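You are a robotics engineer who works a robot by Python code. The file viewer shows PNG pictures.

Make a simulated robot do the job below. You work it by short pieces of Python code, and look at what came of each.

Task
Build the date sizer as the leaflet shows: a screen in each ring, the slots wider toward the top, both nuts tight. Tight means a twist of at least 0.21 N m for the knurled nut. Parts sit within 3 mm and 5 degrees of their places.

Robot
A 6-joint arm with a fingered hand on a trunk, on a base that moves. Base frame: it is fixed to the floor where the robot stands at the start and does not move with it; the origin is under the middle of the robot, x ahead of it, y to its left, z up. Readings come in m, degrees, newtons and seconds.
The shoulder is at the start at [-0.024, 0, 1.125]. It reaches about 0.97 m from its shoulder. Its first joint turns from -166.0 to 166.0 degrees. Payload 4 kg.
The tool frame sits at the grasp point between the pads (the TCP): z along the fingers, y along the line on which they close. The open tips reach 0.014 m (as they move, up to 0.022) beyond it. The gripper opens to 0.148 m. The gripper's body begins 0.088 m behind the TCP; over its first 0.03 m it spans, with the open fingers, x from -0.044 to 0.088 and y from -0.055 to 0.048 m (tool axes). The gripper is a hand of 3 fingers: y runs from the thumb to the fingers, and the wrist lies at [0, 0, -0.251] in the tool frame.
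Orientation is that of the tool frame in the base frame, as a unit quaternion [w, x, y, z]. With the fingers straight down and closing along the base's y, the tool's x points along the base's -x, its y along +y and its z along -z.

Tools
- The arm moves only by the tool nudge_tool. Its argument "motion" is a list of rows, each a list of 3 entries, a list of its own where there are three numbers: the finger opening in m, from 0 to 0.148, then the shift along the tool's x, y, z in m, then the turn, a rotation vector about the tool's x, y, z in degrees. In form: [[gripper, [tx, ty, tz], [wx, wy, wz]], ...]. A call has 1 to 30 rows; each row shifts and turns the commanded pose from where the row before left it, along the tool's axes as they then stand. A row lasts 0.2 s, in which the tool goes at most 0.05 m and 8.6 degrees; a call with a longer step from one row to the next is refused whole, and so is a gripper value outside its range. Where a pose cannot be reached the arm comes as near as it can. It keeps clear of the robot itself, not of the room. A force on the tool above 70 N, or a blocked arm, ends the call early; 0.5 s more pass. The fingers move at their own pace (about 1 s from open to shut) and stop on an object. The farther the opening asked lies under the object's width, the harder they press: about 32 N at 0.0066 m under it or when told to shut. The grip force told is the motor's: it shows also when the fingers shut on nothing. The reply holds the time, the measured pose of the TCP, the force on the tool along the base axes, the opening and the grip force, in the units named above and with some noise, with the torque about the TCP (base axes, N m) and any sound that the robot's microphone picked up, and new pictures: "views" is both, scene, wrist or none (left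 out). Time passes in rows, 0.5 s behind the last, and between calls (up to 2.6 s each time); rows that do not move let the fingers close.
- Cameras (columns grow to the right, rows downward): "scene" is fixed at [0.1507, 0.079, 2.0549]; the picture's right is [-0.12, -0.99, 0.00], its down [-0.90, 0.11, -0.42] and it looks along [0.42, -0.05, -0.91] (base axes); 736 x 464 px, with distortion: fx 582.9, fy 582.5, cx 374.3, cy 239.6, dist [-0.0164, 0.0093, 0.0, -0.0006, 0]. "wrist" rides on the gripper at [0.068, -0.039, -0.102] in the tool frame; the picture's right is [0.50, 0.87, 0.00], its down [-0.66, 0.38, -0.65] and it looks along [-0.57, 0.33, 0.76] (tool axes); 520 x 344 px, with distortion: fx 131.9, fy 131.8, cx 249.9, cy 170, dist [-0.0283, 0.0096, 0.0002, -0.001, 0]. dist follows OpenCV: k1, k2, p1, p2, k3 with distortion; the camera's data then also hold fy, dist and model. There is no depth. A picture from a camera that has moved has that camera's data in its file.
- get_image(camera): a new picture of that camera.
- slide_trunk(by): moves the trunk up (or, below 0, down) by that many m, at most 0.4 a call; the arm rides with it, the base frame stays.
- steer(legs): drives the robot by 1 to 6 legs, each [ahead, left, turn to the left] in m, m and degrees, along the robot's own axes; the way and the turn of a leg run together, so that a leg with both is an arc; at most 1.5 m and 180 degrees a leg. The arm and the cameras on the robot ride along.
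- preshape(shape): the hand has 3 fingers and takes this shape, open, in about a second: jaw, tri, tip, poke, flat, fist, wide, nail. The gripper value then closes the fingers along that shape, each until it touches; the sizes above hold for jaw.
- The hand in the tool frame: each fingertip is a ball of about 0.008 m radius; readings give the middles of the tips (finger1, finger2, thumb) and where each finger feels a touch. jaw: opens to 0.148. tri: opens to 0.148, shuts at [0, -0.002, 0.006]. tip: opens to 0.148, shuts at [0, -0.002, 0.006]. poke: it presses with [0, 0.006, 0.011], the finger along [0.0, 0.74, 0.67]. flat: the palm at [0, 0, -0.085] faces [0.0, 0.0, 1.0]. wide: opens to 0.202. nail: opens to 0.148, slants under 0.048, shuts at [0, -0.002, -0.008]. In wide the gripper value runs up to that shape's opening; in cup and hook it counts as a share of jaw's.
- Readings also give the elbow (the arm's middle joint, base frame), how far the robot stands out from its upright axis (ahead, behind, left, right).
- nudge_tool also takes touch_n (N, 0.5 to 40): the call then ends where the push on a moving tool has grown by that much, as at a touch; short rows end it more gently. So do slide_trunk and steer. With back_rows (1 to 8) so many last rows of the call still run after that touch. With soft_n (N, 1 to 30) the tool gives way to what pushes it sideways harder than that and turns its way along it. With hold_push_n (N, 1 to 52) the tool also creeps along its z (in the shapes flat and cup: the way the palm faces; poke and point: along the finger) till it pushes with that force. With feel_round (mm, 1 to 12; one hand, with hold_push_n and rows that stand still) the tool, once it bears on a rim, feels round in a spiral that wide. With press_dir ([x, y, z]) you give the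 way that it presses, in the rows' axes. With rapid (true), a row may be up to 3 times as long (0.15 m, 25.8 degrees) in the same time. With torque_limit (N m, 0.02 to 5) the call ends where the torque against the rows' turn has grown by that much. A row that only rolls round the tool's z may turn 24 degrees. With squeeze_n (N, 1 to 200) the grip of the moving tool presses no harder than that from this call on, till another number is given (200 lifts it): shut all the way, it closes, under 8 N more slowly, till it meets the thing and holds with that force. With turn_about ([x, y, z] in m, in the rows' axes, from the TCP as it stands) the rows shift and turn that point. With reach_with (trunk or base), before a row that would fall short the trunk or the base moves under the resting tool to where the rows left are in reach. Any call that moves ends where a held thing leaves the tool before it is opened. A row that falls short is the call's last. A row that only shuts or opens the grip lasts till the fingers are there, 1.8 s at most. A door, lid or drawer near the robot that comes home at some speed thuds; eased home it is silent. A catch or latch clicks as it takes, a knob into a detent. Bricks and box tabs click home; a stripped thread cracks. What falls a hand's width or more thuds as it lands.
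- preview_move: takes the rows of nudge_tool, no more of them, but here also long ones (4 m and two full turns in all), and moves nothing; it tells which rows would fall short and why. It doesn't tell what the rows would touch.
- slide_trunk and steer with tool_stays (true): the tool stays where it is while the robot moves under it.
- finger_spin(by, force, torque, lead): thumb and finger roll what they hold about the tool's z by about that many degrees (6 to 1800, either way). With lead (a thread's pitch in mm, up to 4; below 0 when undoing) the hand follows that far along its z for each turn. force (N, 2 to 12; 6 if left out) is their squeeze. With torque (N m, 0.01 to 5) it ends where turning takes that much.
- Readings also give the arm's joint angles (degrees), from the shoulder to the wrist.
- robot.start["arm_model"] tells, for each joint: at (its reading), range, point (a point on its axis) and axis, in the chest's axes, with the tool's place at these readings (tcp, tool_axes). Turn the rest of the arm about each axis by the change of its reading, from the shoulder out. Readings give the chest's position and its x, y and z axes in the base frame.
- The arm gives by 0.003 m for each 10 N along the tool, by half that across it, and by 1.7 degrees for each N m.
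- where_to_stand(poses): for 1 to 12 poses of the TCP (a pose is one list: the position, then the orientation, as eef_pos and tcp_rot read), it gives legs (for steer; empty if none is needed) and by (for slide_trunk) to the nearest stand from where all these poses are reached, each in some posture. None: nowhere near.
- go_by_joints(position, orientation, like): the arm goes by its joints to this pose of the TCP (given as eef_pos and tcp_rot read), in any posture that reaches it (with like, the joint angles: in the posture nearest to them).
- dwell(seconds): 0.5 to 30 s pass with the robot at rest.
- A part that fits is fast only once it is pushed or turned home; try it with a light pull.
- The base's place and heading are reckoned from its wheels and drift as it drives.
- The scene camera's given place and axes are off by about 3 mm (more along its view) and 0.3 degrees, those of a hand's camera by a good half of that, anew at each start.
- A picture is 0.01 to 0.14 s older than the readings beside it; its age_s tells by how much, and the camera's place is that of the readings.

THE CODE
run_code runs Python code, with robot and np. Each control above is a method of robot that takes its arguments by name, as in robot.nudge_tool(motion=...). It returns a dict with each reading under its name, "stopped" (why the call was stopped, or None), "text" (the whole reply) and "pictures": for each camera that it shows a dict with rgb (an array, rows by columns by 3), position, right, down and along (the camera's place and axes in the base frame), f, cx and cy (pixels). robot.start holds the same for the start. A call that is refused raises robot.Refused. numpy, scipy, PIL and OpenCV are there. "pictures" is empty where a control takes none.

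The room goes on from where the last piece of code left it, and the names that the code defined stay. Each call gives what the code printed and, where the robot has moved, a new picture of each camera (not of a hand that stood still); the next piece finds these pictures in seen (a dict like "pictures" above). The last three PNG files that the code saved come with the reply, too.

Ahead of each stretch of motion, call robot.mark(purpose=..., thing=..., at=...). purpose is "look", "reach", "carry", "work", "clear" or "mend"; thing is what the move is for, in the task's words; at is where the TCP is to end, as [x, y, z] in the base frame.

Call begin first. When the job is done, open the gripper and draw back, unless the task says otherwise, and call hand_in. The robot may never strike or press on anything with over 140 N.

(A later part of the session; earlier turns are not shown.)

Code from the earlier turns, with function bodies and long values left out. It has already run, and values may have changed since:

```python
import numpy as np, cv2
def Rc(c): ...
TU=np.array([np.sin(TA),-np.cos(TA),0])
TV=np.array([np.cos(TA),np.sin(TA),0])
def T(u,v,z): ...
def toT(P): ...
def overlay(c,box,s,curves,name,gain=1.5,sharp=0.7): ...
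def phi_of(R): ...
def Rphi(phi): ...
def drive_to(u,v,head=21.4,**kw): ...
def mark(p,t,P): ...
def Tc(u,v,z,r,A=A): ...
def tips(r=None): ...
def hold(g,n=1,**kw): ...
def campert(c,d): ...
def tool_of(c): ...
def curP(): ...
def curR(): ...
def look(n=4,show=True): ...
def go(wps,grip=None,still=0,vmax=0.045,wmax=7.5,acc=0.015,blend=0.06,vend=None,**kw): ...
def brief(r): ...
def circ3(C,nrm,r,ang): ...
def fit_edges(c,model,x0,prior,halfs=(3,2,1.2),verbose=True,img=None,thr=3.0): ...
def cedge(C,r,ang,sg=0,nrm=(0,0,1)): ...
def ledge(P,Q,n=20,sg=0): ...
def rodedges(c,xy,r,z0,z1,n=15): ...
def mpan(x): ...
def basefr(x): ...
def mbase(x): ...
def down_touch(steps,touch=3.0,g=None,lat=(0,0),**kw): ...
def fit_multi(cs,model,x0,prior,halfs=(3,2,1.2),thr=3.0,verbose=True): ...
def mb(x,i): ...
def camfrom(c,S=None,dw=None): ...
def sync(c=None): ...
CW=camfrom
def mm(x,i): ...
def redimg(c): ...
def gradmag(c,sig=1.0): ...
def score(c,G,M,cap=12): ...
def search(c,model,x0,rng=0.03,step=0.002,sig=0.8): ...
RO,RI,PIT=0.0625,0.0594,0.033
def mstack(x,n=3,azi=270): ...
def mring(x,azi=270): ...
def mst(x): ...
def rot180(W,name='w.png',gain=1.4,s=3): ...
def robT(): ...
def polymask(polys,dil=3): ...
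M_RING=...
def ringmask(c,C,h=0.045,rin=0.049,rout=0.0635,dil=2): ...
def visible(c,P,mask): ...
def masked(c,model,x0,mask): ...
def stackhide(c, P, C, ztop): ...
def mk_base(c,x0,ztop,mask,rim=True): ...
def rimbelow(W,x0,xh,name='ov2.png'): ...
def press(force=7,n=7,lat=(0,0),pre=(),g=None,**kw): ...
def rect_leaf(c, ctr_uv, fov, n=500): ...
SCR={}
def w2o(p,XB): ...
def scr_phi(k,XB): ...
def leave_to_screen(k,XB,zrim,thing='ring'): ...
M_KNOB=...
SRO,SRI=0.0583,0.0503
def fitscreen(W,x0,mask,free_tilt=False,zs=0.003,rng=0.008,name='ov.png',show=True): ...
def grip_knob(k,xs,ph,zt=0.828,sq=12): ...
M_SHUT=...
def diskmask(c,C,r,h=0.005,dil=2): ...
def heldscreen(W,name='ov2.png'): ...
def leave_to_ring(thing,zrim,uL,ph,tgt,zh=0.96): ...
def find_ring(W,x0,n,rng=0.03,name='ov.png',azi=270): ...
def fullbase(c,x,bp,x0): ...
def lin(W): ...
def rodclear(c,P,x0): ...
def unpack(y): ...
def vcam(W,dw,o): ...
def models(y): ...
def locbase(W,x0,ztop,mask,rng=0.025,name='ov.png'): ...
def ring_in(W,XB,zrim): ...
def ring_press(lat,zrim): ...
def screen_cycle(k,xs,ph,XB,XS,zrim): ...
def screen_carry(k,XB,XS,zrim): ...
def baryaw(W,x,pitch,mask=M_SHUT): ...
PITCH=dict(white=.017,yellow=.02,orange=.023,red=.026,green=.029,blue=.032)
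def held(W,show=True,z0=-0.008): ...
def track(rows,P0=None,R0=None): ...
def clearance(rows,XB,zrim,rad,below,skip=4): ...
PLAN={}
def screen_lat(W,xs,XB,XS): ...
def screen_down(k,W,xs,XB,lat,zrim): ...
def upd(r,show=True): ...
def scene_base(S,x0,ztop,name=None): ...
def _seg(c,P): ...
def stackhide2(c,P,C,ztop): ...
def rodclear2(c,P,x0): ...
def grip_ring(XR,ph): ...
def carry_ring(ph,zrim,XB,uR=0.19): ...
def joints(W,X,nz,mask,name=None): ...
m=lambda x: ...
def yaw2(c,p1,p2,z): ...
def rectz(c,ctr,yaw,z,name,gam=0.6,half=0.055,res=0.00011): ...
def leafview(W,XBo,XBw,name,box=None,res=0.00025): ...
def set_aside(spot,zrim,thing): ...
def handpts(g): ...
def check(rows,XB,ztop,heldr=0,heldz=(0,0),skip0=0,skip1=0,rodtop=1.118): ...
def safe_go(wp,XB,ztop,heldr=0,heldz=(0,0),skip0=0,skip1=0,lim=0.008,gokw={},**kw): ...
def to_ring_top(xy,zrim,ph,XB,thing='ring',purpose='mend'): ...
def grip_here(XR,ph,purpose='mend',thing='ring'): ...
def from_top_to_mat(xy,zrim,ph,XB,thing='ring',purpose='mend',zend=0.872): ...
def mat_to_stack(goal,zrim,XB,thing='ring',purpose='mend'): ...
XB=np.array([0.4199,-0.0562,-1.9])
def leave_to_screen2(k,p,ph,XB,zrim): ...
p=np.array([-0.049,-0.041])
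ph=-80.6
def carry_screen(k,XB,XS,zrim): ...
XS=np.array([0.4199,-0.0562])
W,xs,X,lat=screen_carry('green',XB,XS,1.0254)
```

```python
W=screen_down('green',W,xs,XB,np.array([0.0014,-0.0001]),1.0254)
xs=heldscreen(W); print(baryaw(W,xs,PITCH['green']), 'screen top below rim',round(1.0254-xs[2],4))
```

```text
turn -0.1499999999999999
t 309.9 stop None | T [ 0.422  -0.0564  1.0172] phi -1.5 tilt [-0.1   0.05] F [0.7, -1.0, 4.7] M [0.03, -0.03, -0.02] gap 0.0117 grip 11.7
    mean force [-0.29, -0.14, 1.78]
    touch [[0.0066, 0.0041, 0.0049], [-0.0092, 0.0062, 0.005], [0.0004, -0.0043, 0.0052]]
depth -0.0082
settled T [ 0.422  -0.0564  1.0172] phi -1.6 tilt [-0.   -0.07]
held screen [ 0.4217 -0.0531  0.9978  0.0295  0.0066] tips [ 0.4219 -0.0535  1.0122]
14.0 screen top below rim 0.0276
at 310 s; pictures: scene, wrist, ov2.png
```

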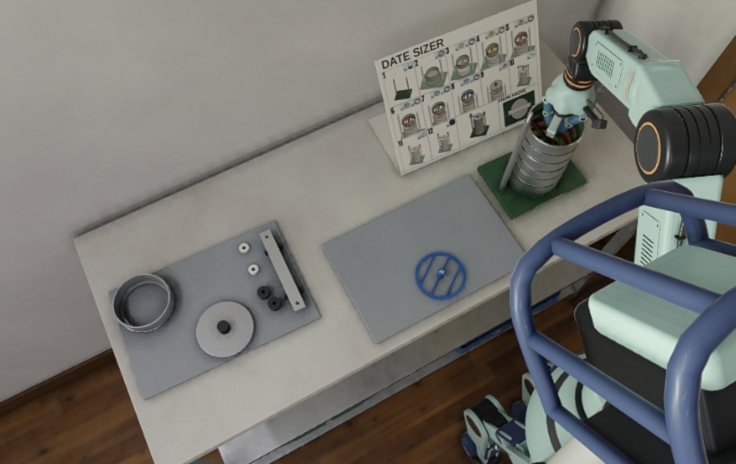

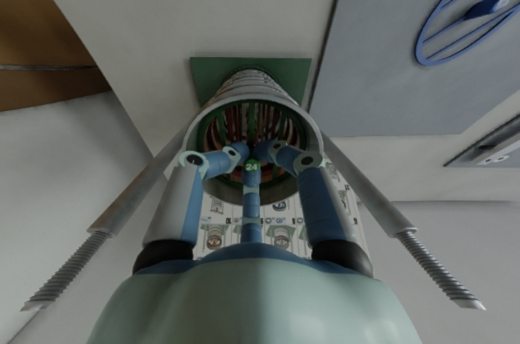

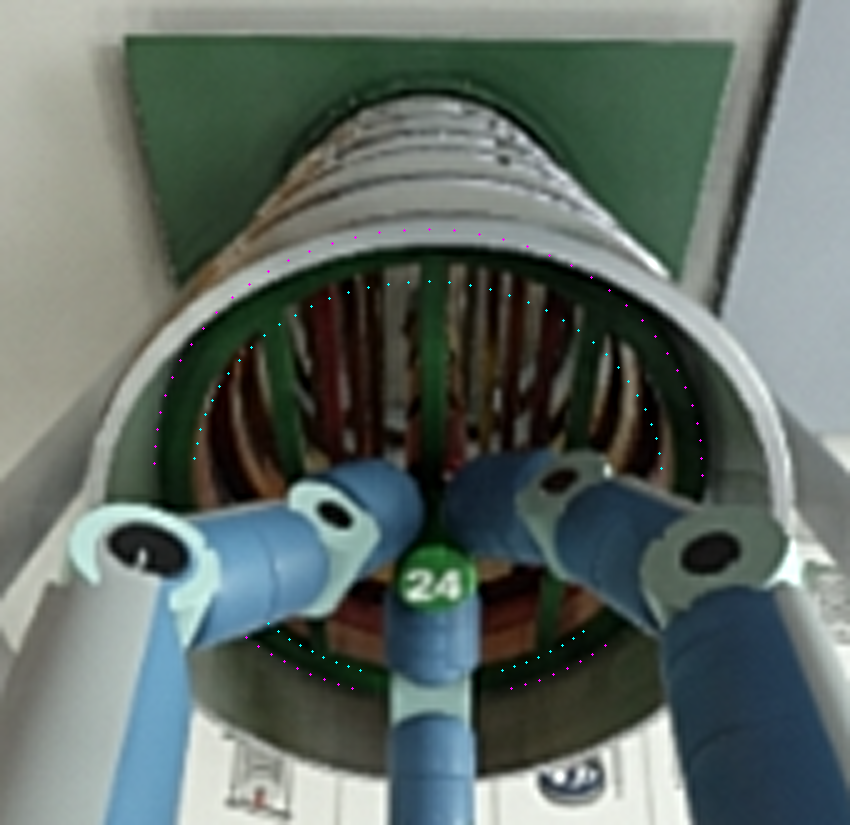

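```python
def toprim(W,x0,mask,name='ov.png'):
    c=CW(W)
    def m0(x):
        C=T(*x[:3]); return [cedge(C,RI,np.r_[0:360:4],0),cedge(C,RO,np.r_[215:325:4],0)]
    m=masked(c,m0,np.array(x0,float),mask)
    x,E=fit_edges(c,m,np.array(x0,float),lambda x:[(x[2]-x0[2])/0.0007],halfs=(2,1.2,0.8)); print('rim',x.round(4))
    if name: overlay(c,(150,60,350,230),5,[q[0] for q in m(x)],name,1.6)
    return x
x=toprim(W,[0.42,-0.056,1.0254],M_SHUT); X=locbase(W,XB,1.0254,M_SHUT,rng=0.003,name=None)
```

```text
edges [(52, 54, 0.17), (27, 28, 0.34)]
rim [ 0.4194 -0.0554  1.0247]
  edges [(40, 40, 0.22), (14, 14, 0.15), (3, 15, 0.73), (21, 21, 0.11), (12, 13, 0.18), (9, 9, 0.19), (21, 23, 0.01)]
base [ 0.4204 -0.0561 -1.6966]
at 310 s; pictures: ov.png
```

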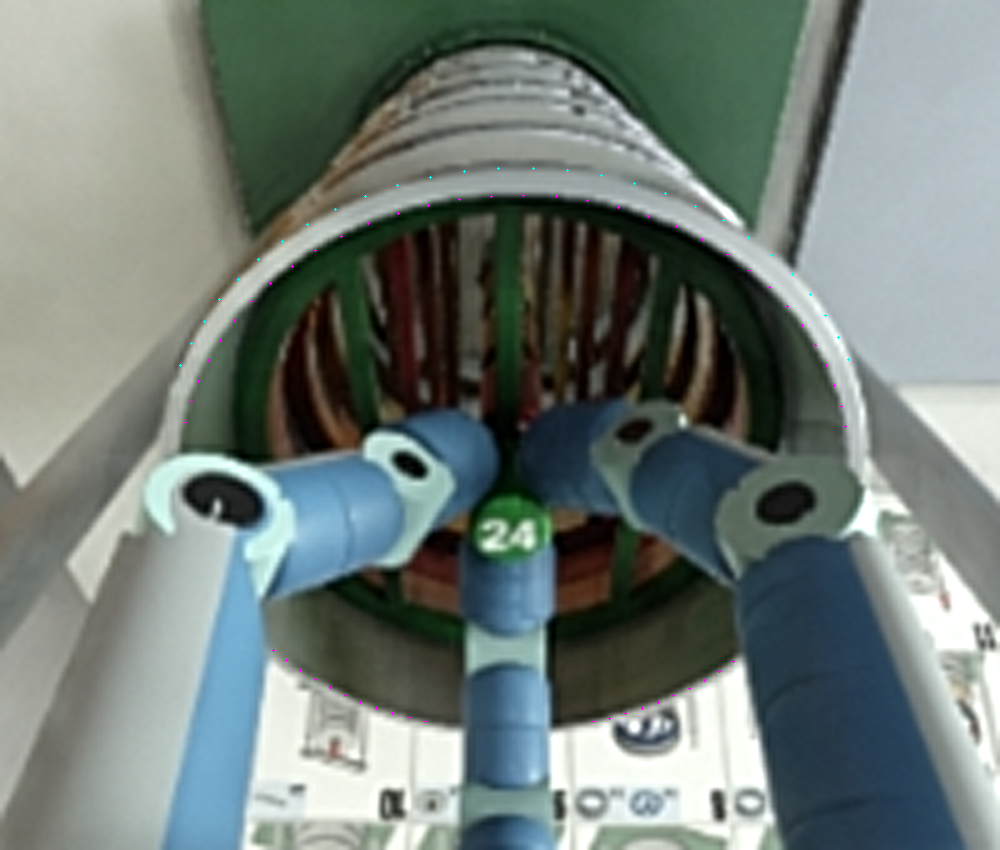

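```python
def leave_and_drive(thing,nxt,zrim,XB,uL,ph,tgt,g_open,g_end,zh=0.96,vh=-0.065,du=-0.015):
    P=toT(curP()); rb,h=robT()
    mark('clear',thing,T(P[0],P[1]-0.125,zrim+0.04))
    r=hold(g_open); assert not r.get('touch') and abs(r['contact_force'][2])<2.5
    mark('reach',nxt,T(*tgt))
    z1=zrim+0.04; ue=tgt[0]+du+(rb[0]-uL)
    wp=[(T(P[0],P[1],z1),None,g_open),(T(P[0]-0.005,P[1]-0.125,z1),None,g_open+0.009),(T(0.28,P[1]-0.125,0.6*z1+0.4*zh),0.35*ph,0.6*g_open+0.4*g_end),(T(ue,vh,zh),ph,g_end)]
    r=safe_go(wp,XB,zrim,grip=g_open,blend=0.035,skip0=2,lim=0.008)
    Q=toT(r['eef_pos']); assert not r['stopped'] and np.linalg.norm(Q-[ue,vh,zh])<0.01 and Q[0]<0.22
    return drive_to(uL+0.015,-0.54,head=21.4)
r=leave_and_drive('green screen','ring',1.0254,XB,-0.365,10,(-0.539,0.085,0.8375),0.036,0.148)
W=look(8); WL6=W
XR=find_ring(W,np.array([-0.539,0.085,0.8455]),1,name=None)
c=CW(W); overlay(c,(20,0,420,260),3,[Tc(XR[0],XR[1],XR[2],RI)],'ov.png',1.3)
```

```text
t 311.3 stop None | T [ 0.422  -0.0565  1.0172] phi -1.5 tilt [-0.15 -0.05] F [0.7, -0.6, -0.3] M [-0.02, -0.01, 0.02] gap 0.0388 grip 0.1
    mean force [-0.26, 0.11, 0.95]
rows 16 clearance {'rod': 0.0279, 'stack': 0.0189}
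t 314.9 stop None | T [ 8.000e-04 -5.950e-02  9.572e-01] phi 9.3 tilt [ 0.43 -0.16] F [0.2, 0.1, 0.0] M [0.02, 0.0, 0.0] gap 0.1474 grip 0.1
t 320.2 stop None | T [-0.5523 -0.0618  0.9565] phi 10.1 tilt [ 0.32 -0.12] F [0.2, -0.1, -0.2] M [0.01, 0.03, 0.0] gap 0.1476 grip 0.1
leg [-0.002  0.542  0.8  ] robot T [-0.3521 -0.5421  0.    ] 21.6 out [0.572, 0.278, 0.335, 0.26]
settled T [-0.5523 -0.0618  0.9565] phi 10.1 tilt [ 0.23 -0.05]
  edges [(63, 63, 0.1)]
ring [-0.5378  0.0887  0.8455]
at 320 s; pictures: scene, wrist, ov.png
```

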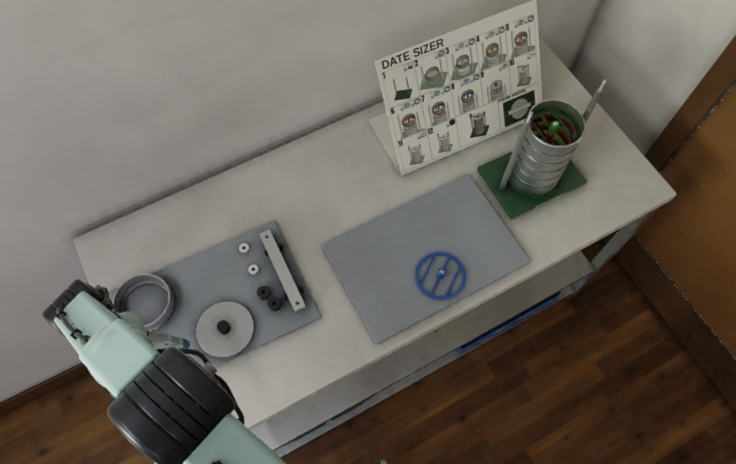

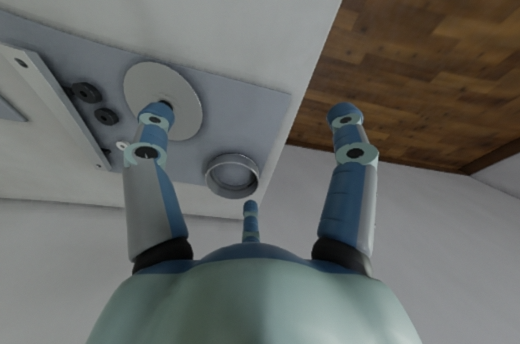

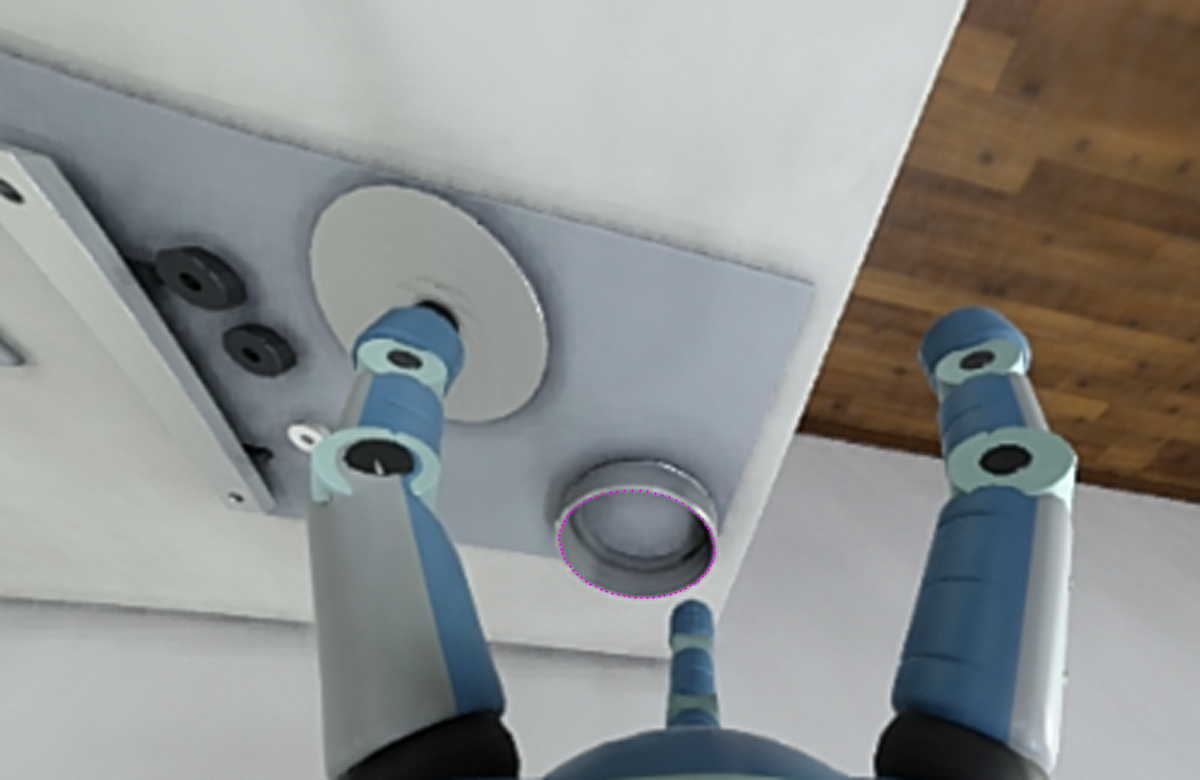

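```python
grip_ring(XR,10)
WL6b=look(8); xh,_=held(WL6b)
```

```text
t 322.5 stop None | T [-0.5391  0.0896  0.8384] phi 10.1 tilt [ 0.32 -0.12] F [-0.1, 0.5, 0.9] M [0.0, 0.01, -0.01] gap 0.1476 grip 0.1
   err [-0.     -0.0001  0.0009]
t 323.8 stop None | T [-0.5393  0.0905  0.8372] phi 10.1 tilt [ 0.21 -0.08] F [0.3, -0.2, -0.1] M [0.08, -0.03, -0.02] gap 0.1202 grip 17.8
    mean force [-0.11, -0.22, -0.06]
    touch [[0.0543, 0.0291, 0.0049], [-0.0527, 0.0301, 0.0059], [0.0009, -0.0644, -0.0006]]
[ 0.0013 -0.003   0.0672]
settled T [-0.5393  0.0905  0.8372] phi 10.1 tilt [ 0.14 -0.17]
held ring [-0.5387  0.0876  0.8461 -0.0064 -0.0088] tips [-0.537   0.0883  0.8452] rel TCP [ 0.0007 -0.0029  0.0089]
at 324 s; pictures: scene, wrist
```

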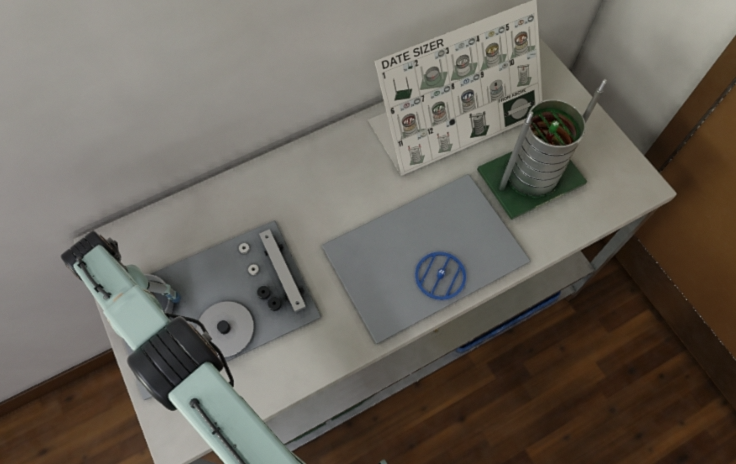

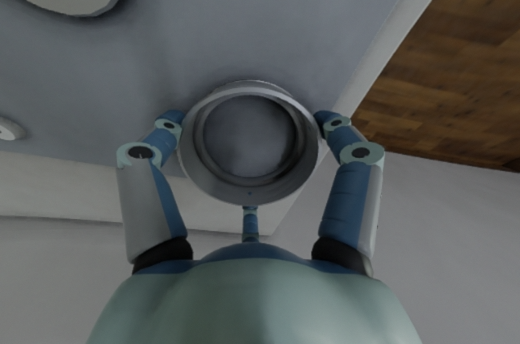

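```python
def carry_ring(ph,zrim,XB,uR=0.19):
    P=toT(curP()); rb,h=robT(); zc=zrim+0.072
    mark('carry','ring',T(XB[0],XB[1],zrim+0.026))
    z1=P[2]+0.05; z2=max(P[2]+0.06,0.5*(P[2]+0.06+zc),0.91)
    r=go([(T(P[0],P[1],z1),ph),(T(P[0]+0.12,P[1]-0.11,z2),0.75*ph),(T(XB[0]-(uR-rb[0]),XB[1]-0.135,zc),XB[2])],grip=0.10,blend=0.025,acc=0.012)
    assert toT(r['eef_pos'])[1]<XB[1]-0.125 and len(r.get('touch',[]))==3
    PLAN['Wmid']=look(6)
    r=drive_to(uR-0.02*(uR-rb[0]),-0.54,head=21.4)
    W=look(6); xh,_=held(W); c=CW(W)
    X=locbase(W,XB,zrim,M_RING|ringmask(c,T(*xh[:3]))); return W,xh,X
W,xh,X=carry_ring(10,1.0254,XB)
```

```text
t 327.6 stop None | T [-0.1229 -0.194   1.0961] phi -2.1 tilt [0.1  0.46] F [0.6, -0.1, -0.7] M [0.0, 0.01, 0.0] gap 0.12 grip 17.3
    touch [[0.054, 0.0314, 0.0077], [-0.052, 0.0308, 0.006], [0.0014, -0.064, 0.0005]]
settled T [-0.1229 -0.194   1.0961] phi -2.1 tilt [0.12 0.37]
t 333.0 stop None | T [ 0.4401 -0.1976  1.0962] phi -2.4 tilt [0.31 0.36] F [0.4, 0.0, -1.3] M [-0.01, -0.03, -0.01] gap 0.1205 grip 18.1
    touch [[0.0533, 0.033, 0.0059], [-0.0527, 0.0325, 0.0062], [0.0006, -0.0617, 0.001]]
leg [ 0.001 -0.531 -0.2  ] robot T [ 0.2097 -0.5435  0.    ] 21.0 out [0.429, 0.278, 0.336, 0.306]
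settled T [ 0.4401 -0.1976  1.0962] phi -2.4 tilt [0.25 0.28]
held ring [ 4.3870e-01 -1.9980e-01  1.1049e+00  6.0000e-04  3.0000e-04] tips [ 0.4407 -0.1993  1.1042] rel TCP [-0.0015 -0.0022  0.0087]
  edges [(30, 36, 0.12), (5, 5, 0.09), (17, 20, 0.21), (3, 3, 0.11), (9, 14, 0.42), (9, 18, 0.38), (14, 24, 0.5), (16, 23, 0.2)]
base [ 0.4217 -0.0569 -1.8508]
at 333 s; pictures: scene, wrist, ov.png
```

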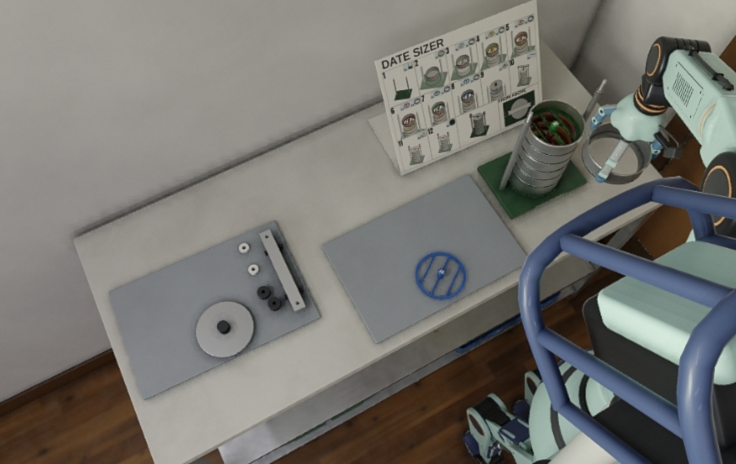

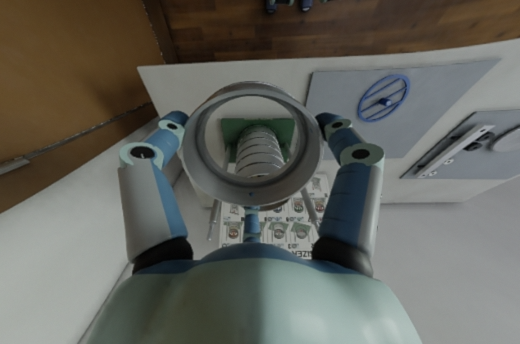

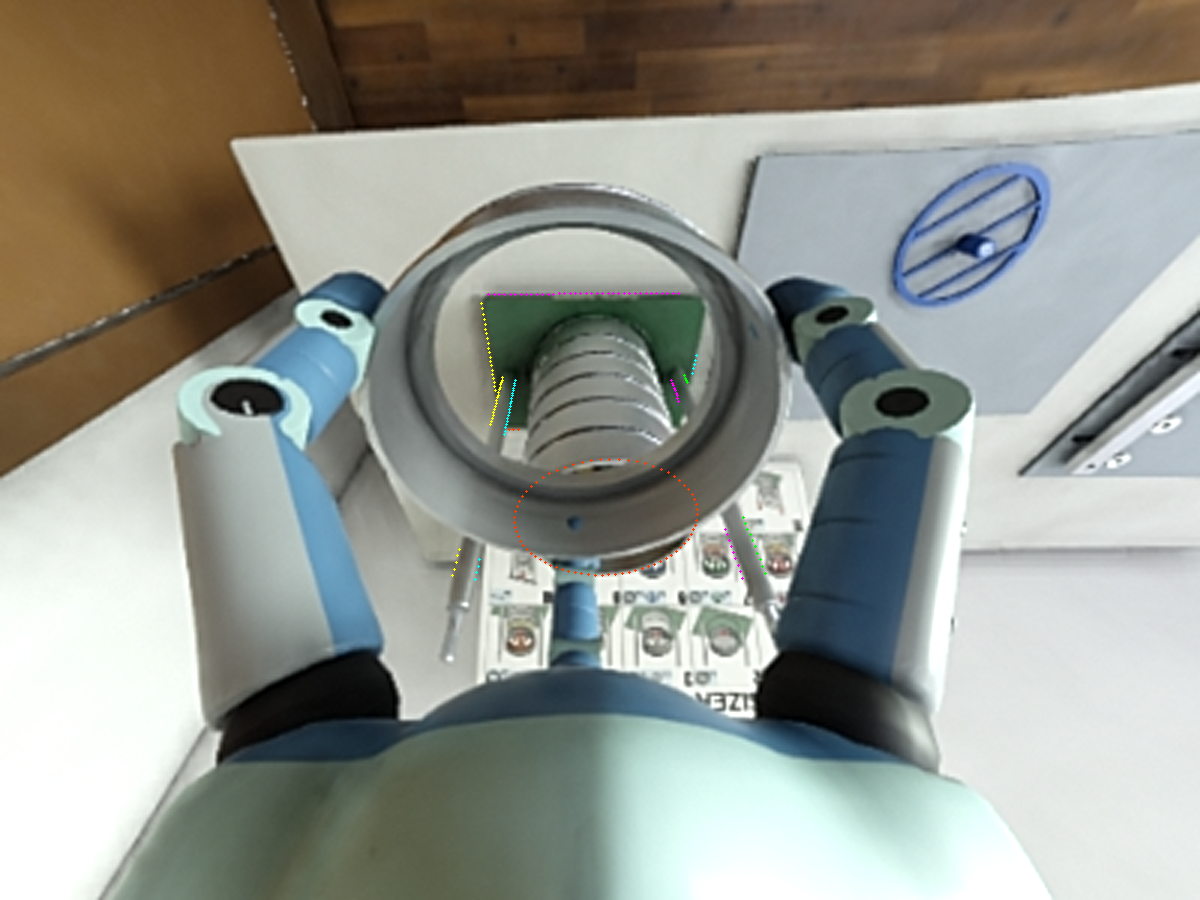

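```python
XB=X.copy()
rel=xh[:3]-toT(W['P']); tg=np.array([XB[0]-rel[0],XB[1]-rel[1]]); PLAN['tg']=tg; zrim=1.0254
wp=[(T(tg[0],tg[1]-0.07,zrim+0.071),XB[2]),(T(tg[0],tg[1]-0.003,zrim+0.07),XB[2]),(T(tg[0],tg[1],zrim+0.046),XB[2])]
r=safe_go(wp,XB,zrim,heldr=0.0625,heldz=(-0.008,0.036),skip1=2,grip=0.10,vmax=0.03,acc=0.012,blend=0.025,vend=0.004,lim=0.008)
W=look(6); xh,_=held(W); c=CW(W)
X=locbase(W,XB,zrim,M_RING|ringmask(c,T(*xh[:3])),rng=0.004); print('tg',tg.round(4))
```

```text
rows 8 clearance {'rod': 0.019, 'stack': 0.0279}
t 335.0 stop None | T [ 0.4244 -0.0526  1.0712] phi -2.0 tilt [-0.05  0.15] F [-0.3, 0.0, -1.6] M [-0.03, 0.0, -0.01] gap 0.1207 grip 17.8
    touch [[0.0538, 0.0336, 0.0058], [-0.0519, 0.0318, 0.0057], [0.0005, -0.0618, 0.0012]]
settled T [ 0.4244 -0.0526  1.0712] phi -1.9 tilt [-0.09  0.21]
held ring [ 0.4228 -0.0547  1.0799  0.0057 -0.0055] tips [ 0.424  -0.0535  1.0792] rel TCP [-0.0016 -0.0021  0.0087]
  edges [(40, 40, 0.11), (13, 13, 0.11), (9, 14, 0.89)]
base [ 0.422  -0.056  -1.9001]
tg [ 0.4232 -0.0548]
at 335 s; pictures: scene, wrist, ov.png
```

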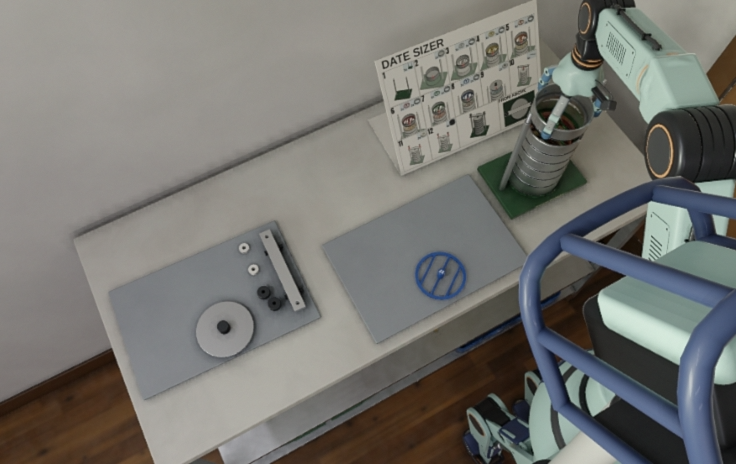

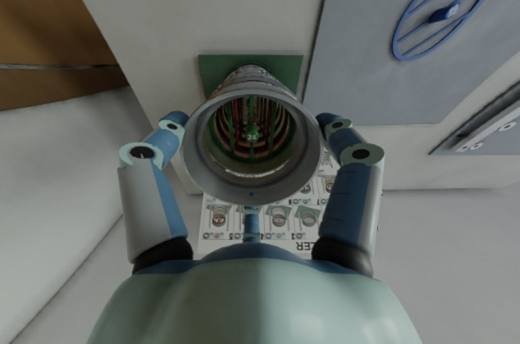

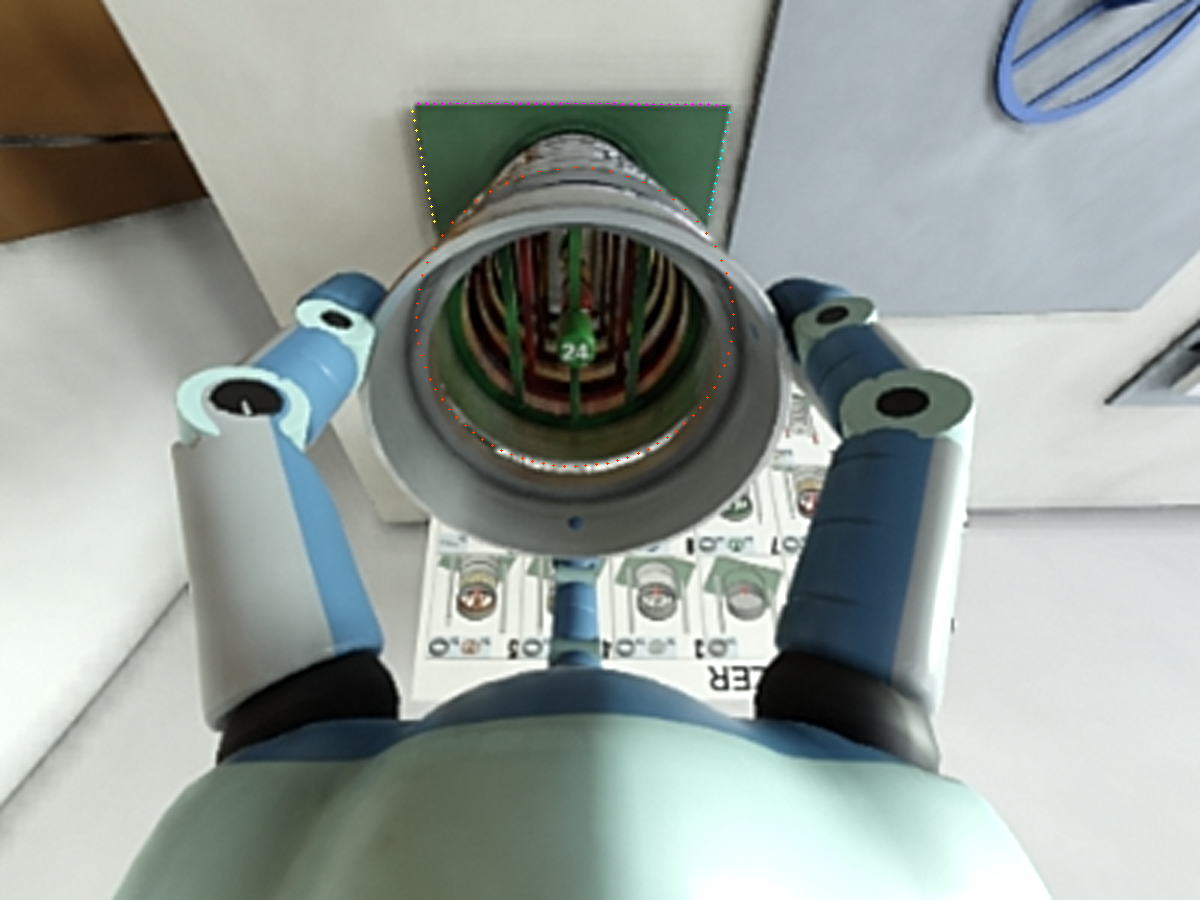

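```python
XB=np.array([0.4219,-0.0562,-1.9])
W,xh=ring_press((-0.0005,0.0),1.0254)
c=CW(W); X=locbase(W,XB,1.0254,M_RING|ringmask(c,T(*xh[:3])),rng=0.003)
```

```text
t 337.1 stop None | T [ 0.4234 -0.0529  1.0514] phi -2.0 tilt [0.05 0.1 ] F [1.2, -1.0, 4.7] M [-0.11, 0.02, 0.02] gap 0.1196 grip 17.9
    mean force [0.2, -0.07, 1.05]
    touch [[0.0543, 0.0327, 0.0052], [-0.0515, 0.0319, 0.0065], [0.0013, -0.0618, 0.0033]]
   F uv [0.14 0.16 1.05] M uv [-0.06 -0.1 ]
settled T [ 0.4234 -0.0529  1.0514] phi -1.9 tilt [0.15 0.15]
held ring [ 0.4217 -0.0551  1.0606 -0.0021 -0.0042] tips [ 0.4235 -0.0542  1.0594] rel TCP [-0.0017 -0.0021  0.0092]
rise 0.0352 F [1.2, -1.0, 4.7] M [-0.11, 0.02, 0.02]
  edges [(40, 40, 0.09), (13, 13, 0.06), (2, 13, 0.4)]
base [ 0.4217 -0.0562 -1.9314]
at 337 s; pictures: scene, wrist, ov.png
```

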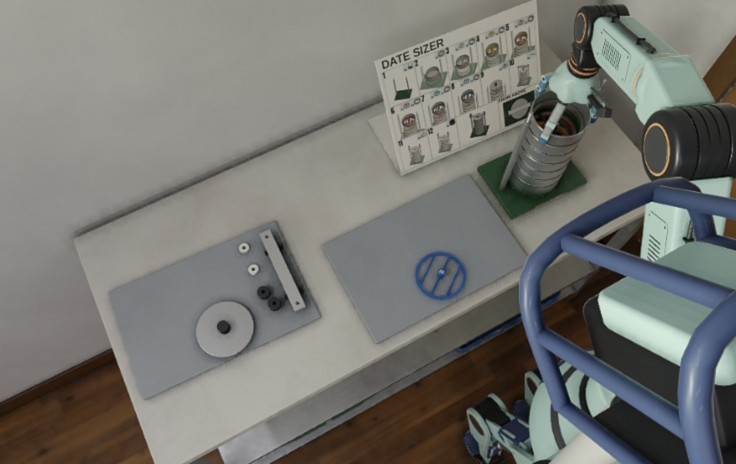

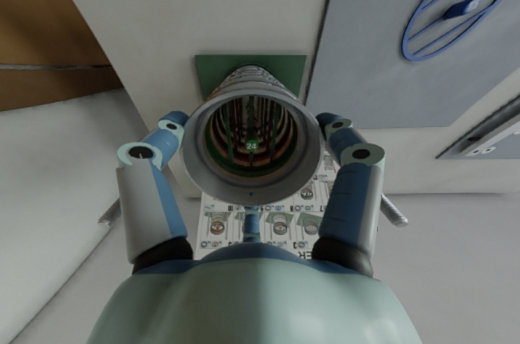

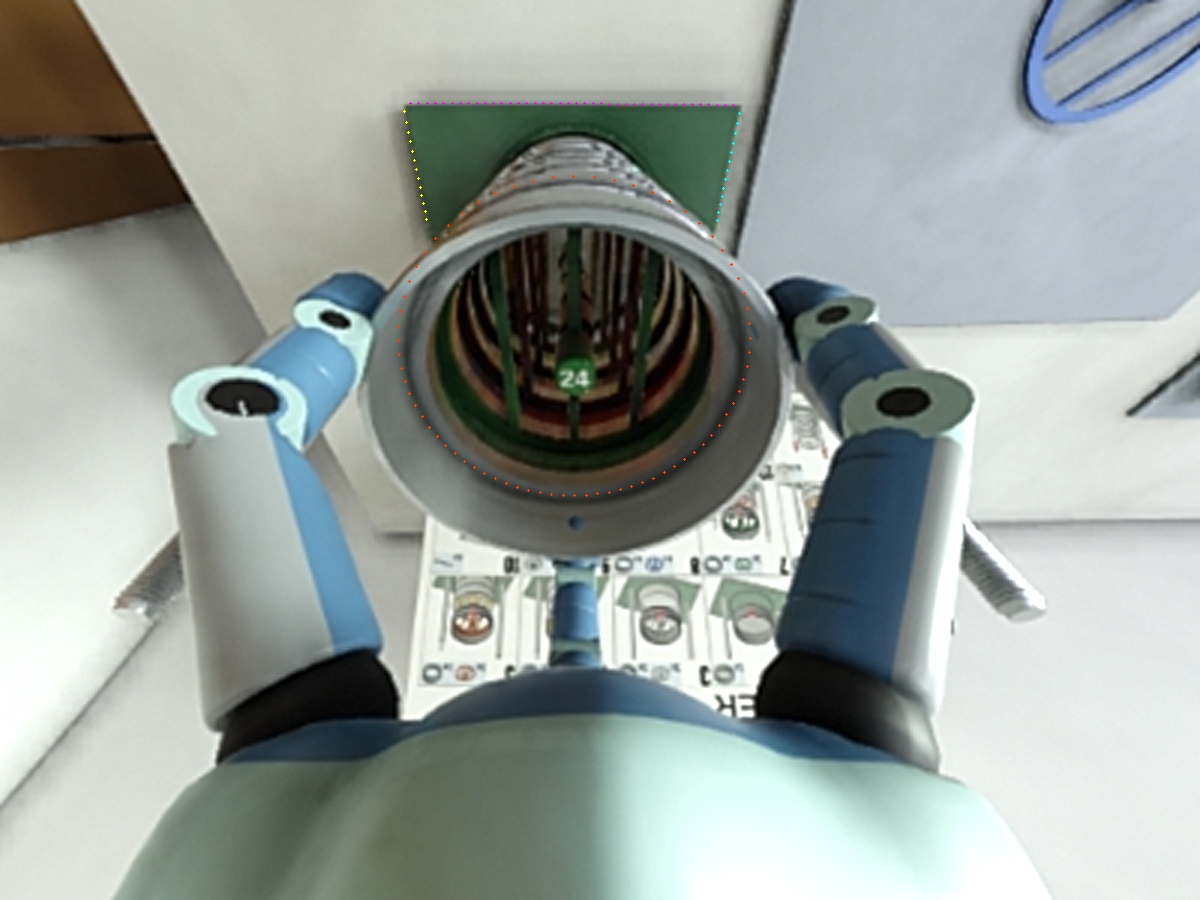

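```python
W6s=W
p=w2o(SCR['blue']['P'],XB); x=fitscreen(W,np.r_[p,0.8095],M_RING,zs=0.0005,rng=0.012,name=None); p=0.5*(p+x[:2]); ph=scr_phi('blue',XB); print(p,ph)
r=leave_to_screen2('blue',p,ph,XB,1.0598)
W=look(5); xs=fitscreen(W,np.r_[p,0.8095],M_KNOB,zs=0.001)
```

```text
edges [(24, 47, 0.32), (30, 49, 0.15)]
screen [ 8.920e-02 -1.715e-01  8.095e-01 -0.000e+00  1.000e-04] rel TCP [-0.3342 -0.1186 -0.2419]
[ 0.08666765 -0.17198231] -55.6
t 339.1 stop None | T [ 0.4233 -0.053   1.0516] phi -2.0 tilt [-0.05  0.15] F [-0.2, 0.6, 0.3] M [-0.03, -0.02, 0.0] gap 0.143 grip 0.0
    mean force [0.04, 0.12, 0.07]
rows 17 clearance {'rod': 0.0224, 'stack': 0.0052}
t 342.9 stop None | T [ 0.0888 -0.1719  0.8644] phi -55.6 tilt [ 0.16 -0.02] F [0.0, 0.4, -0.2] M [-0.01, 0.01, -0.01] gap 0.0521 grip 0.1
settled T [ 0.0888 -0.1719  0.8644] phi -55.7 tilt [ 0.18 -0.16]
  edges [(39, 66, 0.18), (41, 66, 0.18)]
screen [ 8.240e-02 -1.712e-01  8.096e-01 -2.000e-04 -2.000e-04] rel TCP [-0.0063  0.0008 -0.0548]
at 343 s; pictures: scene, wrist, ov.png
```

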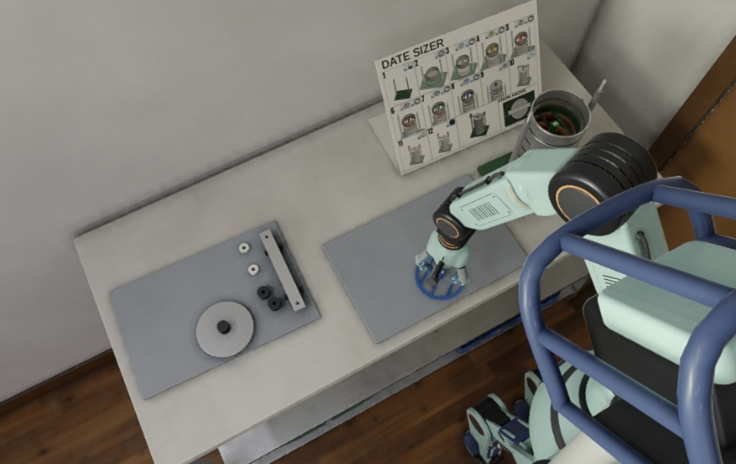

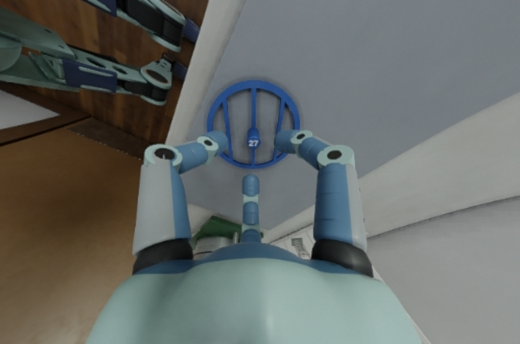

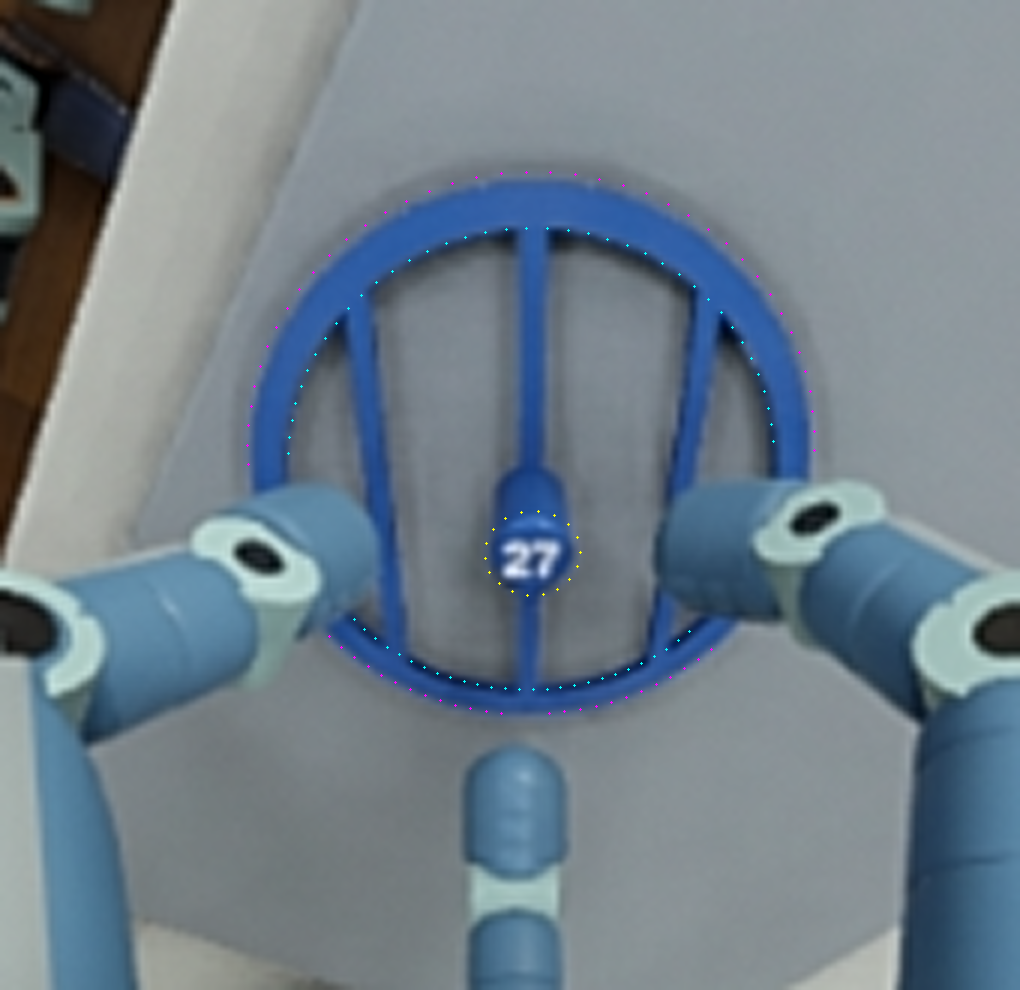

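```python
W=look(6); xs2=fitscreen(W,xs[:3],M_KNOB,zs=0.005,rng=0,name=None)
dz=np.clip(0.8087-xs2[2],0,0.0036); print('dz',dz)
r=grip_knob('blue',0.5*(xs+xs2),-55.6,zt=0.8292-max(dz,0.0012))
```

```text
settled T [ 0.0888 -0.1719  0.8644] phi -55.7 tilt [ 0.18 -0.16]
  edges [(41, 67, 0.17), (42, 66, 0.14)]
screen [ 8.250e-02 -1.712e-01  8.096e-01 -2.000e-04 -2.000e-04] rel TCP [-0.0063  0.0007 -0.0548]
dz 0.0
t 344.0 stop None | T [ 0.0818 -0.1707  0.828 ] phi -55.6 tilt [-0.16  0.02] F [-0.3, 0.0, 0.1] M [0.0, 0.0, -0.02] gap 0.0522 grip 0.0
t 346.1 stop None | T [ 0.082  -0.171   0.8281] phi -55.6 tilt [-0.16  0.02] F [-0.1, 0.2, -0.2] M [-0.01, 0.04, 0.02] gap 0.0124 grip 8.5
    mean force [0.06, 0.22, 0.24]
    touch [[0.0048, 0.0036, 0.0056], [-0.0082, 0.0042, 0.0053], [-0.0004, -0.0088, 0.0064]]
[-0.0017 -0.0016  0.0136] [[0.0095, 0.0062, 0.0053], [-0.0113, 0.0081, 0.0058], [-0.0002, -0.0151, 0.0062]]
at 346 s; pictures: scene, wrist
```

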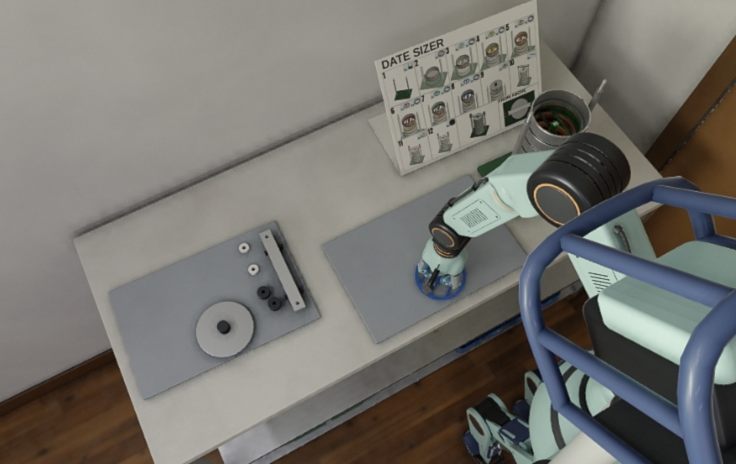

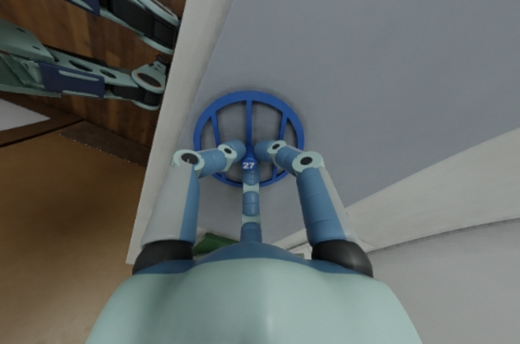

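```python
XS=np.array([0.4217,-0.0556])
W,xs,X,lat=screen_carry('blue',XB,XS,1.0598)
lat=screen_lat(W,xs,XB,XS); print(baryaw(W,xs,PITCH['blue']),PLAN['tg'])
```

```text
rows 19 clearance {'rod': 0.0216, 'stack': 0.0161}
t 350.3 stop None | T [ 0.4188 -0.0553  1.0898] phi -1.8 tilt [-0.05 -0.36] F [0.5, -0.7, -0.6] M [0.0, 0.01, 0.02] gap 0.0112 grip 8.6
    touch [[0.0049, 0.0034, 0.0062], [-0.0074, 0.0038, 0.0056], [-0.0002, -0.0082, 0.0058]]
settled T [ 0.4188 -0.0553  1.0898] phi -1.9 tilt [-0.04 -0.17]
held screen [ 0.4194 -0.0561  1.0695  0.0177 -0.0101] tips [ 0.4206 -0.0552  1.0848]
  edges [(40, 40, 0.1), (14, 14, 0.1), (6, 12, 0.64), (22, 22, 0.2), (7, 7, 0.21), (5, 5, 0.1), (17, 18, 0.0)]
base [ 0.4234 -0.0568 -1.6654]
lat by base [ 0.004  -0.0007] by ring [0.0023 0.0005]
lat [0.002  0.0003]
-2.25 [ 0.41947939 -0.05551508]
at 350 s; pictures: scene, wrist, ov2.png, ov.png
```

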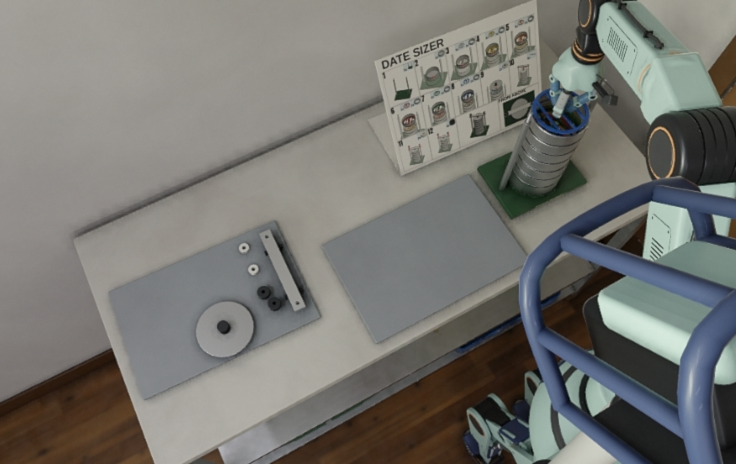

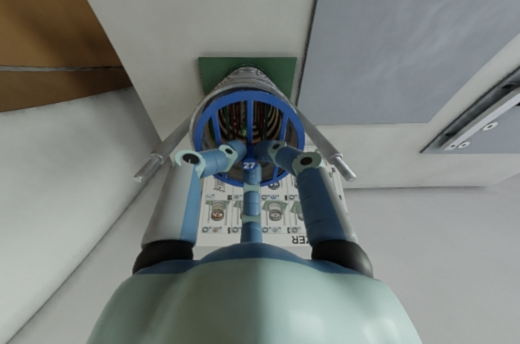

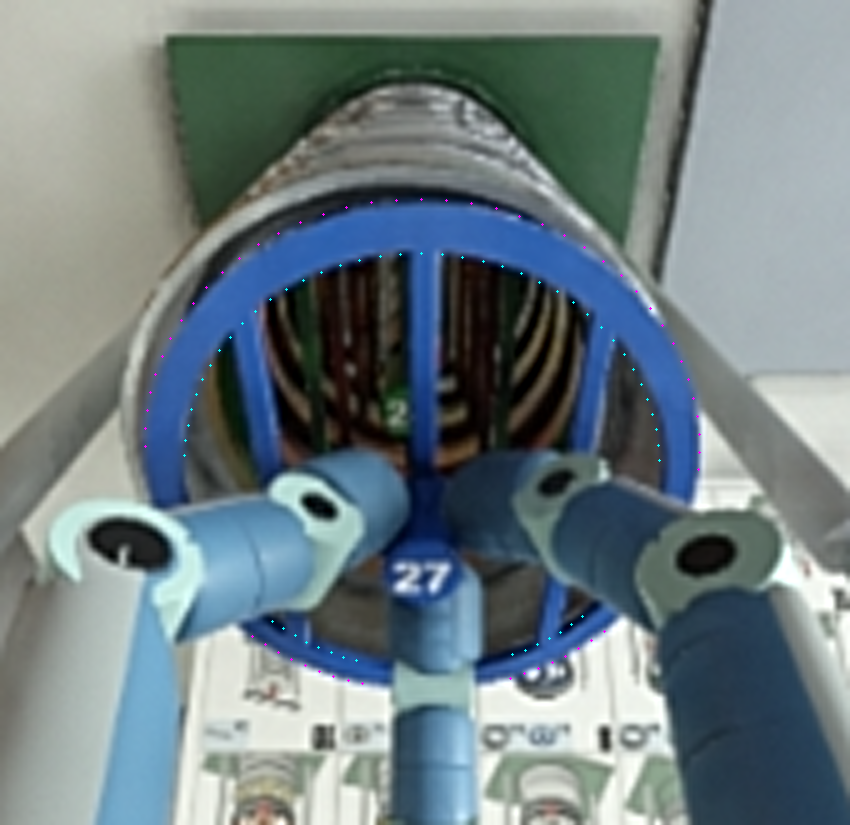

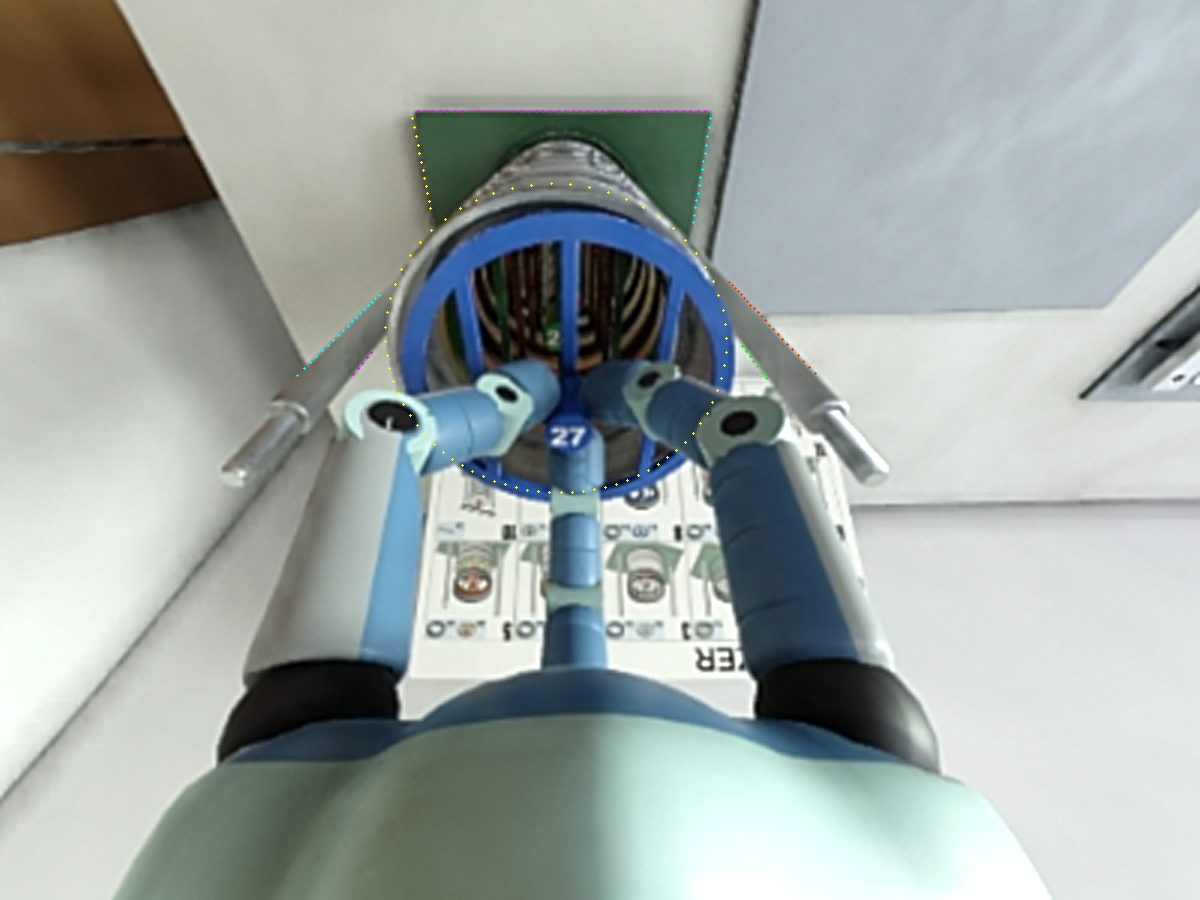

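```python
c=CW(W); xr=toprim(W,[0.423,-0.056,1.0595],M_SHUT|diskmask(c,T(*xs[:3]),0.0585))
print(xr[:2]-xs[:2], SRO)
```

```text
edges [(5, 7, 0.22), (13, 21, 0.28)]
rim [ 0.4223 -0.0562  1.0596]
[ 2.86057823e-03 -5.79621505e-05] 0.0583
at 350 s; pictures: ov.png
```

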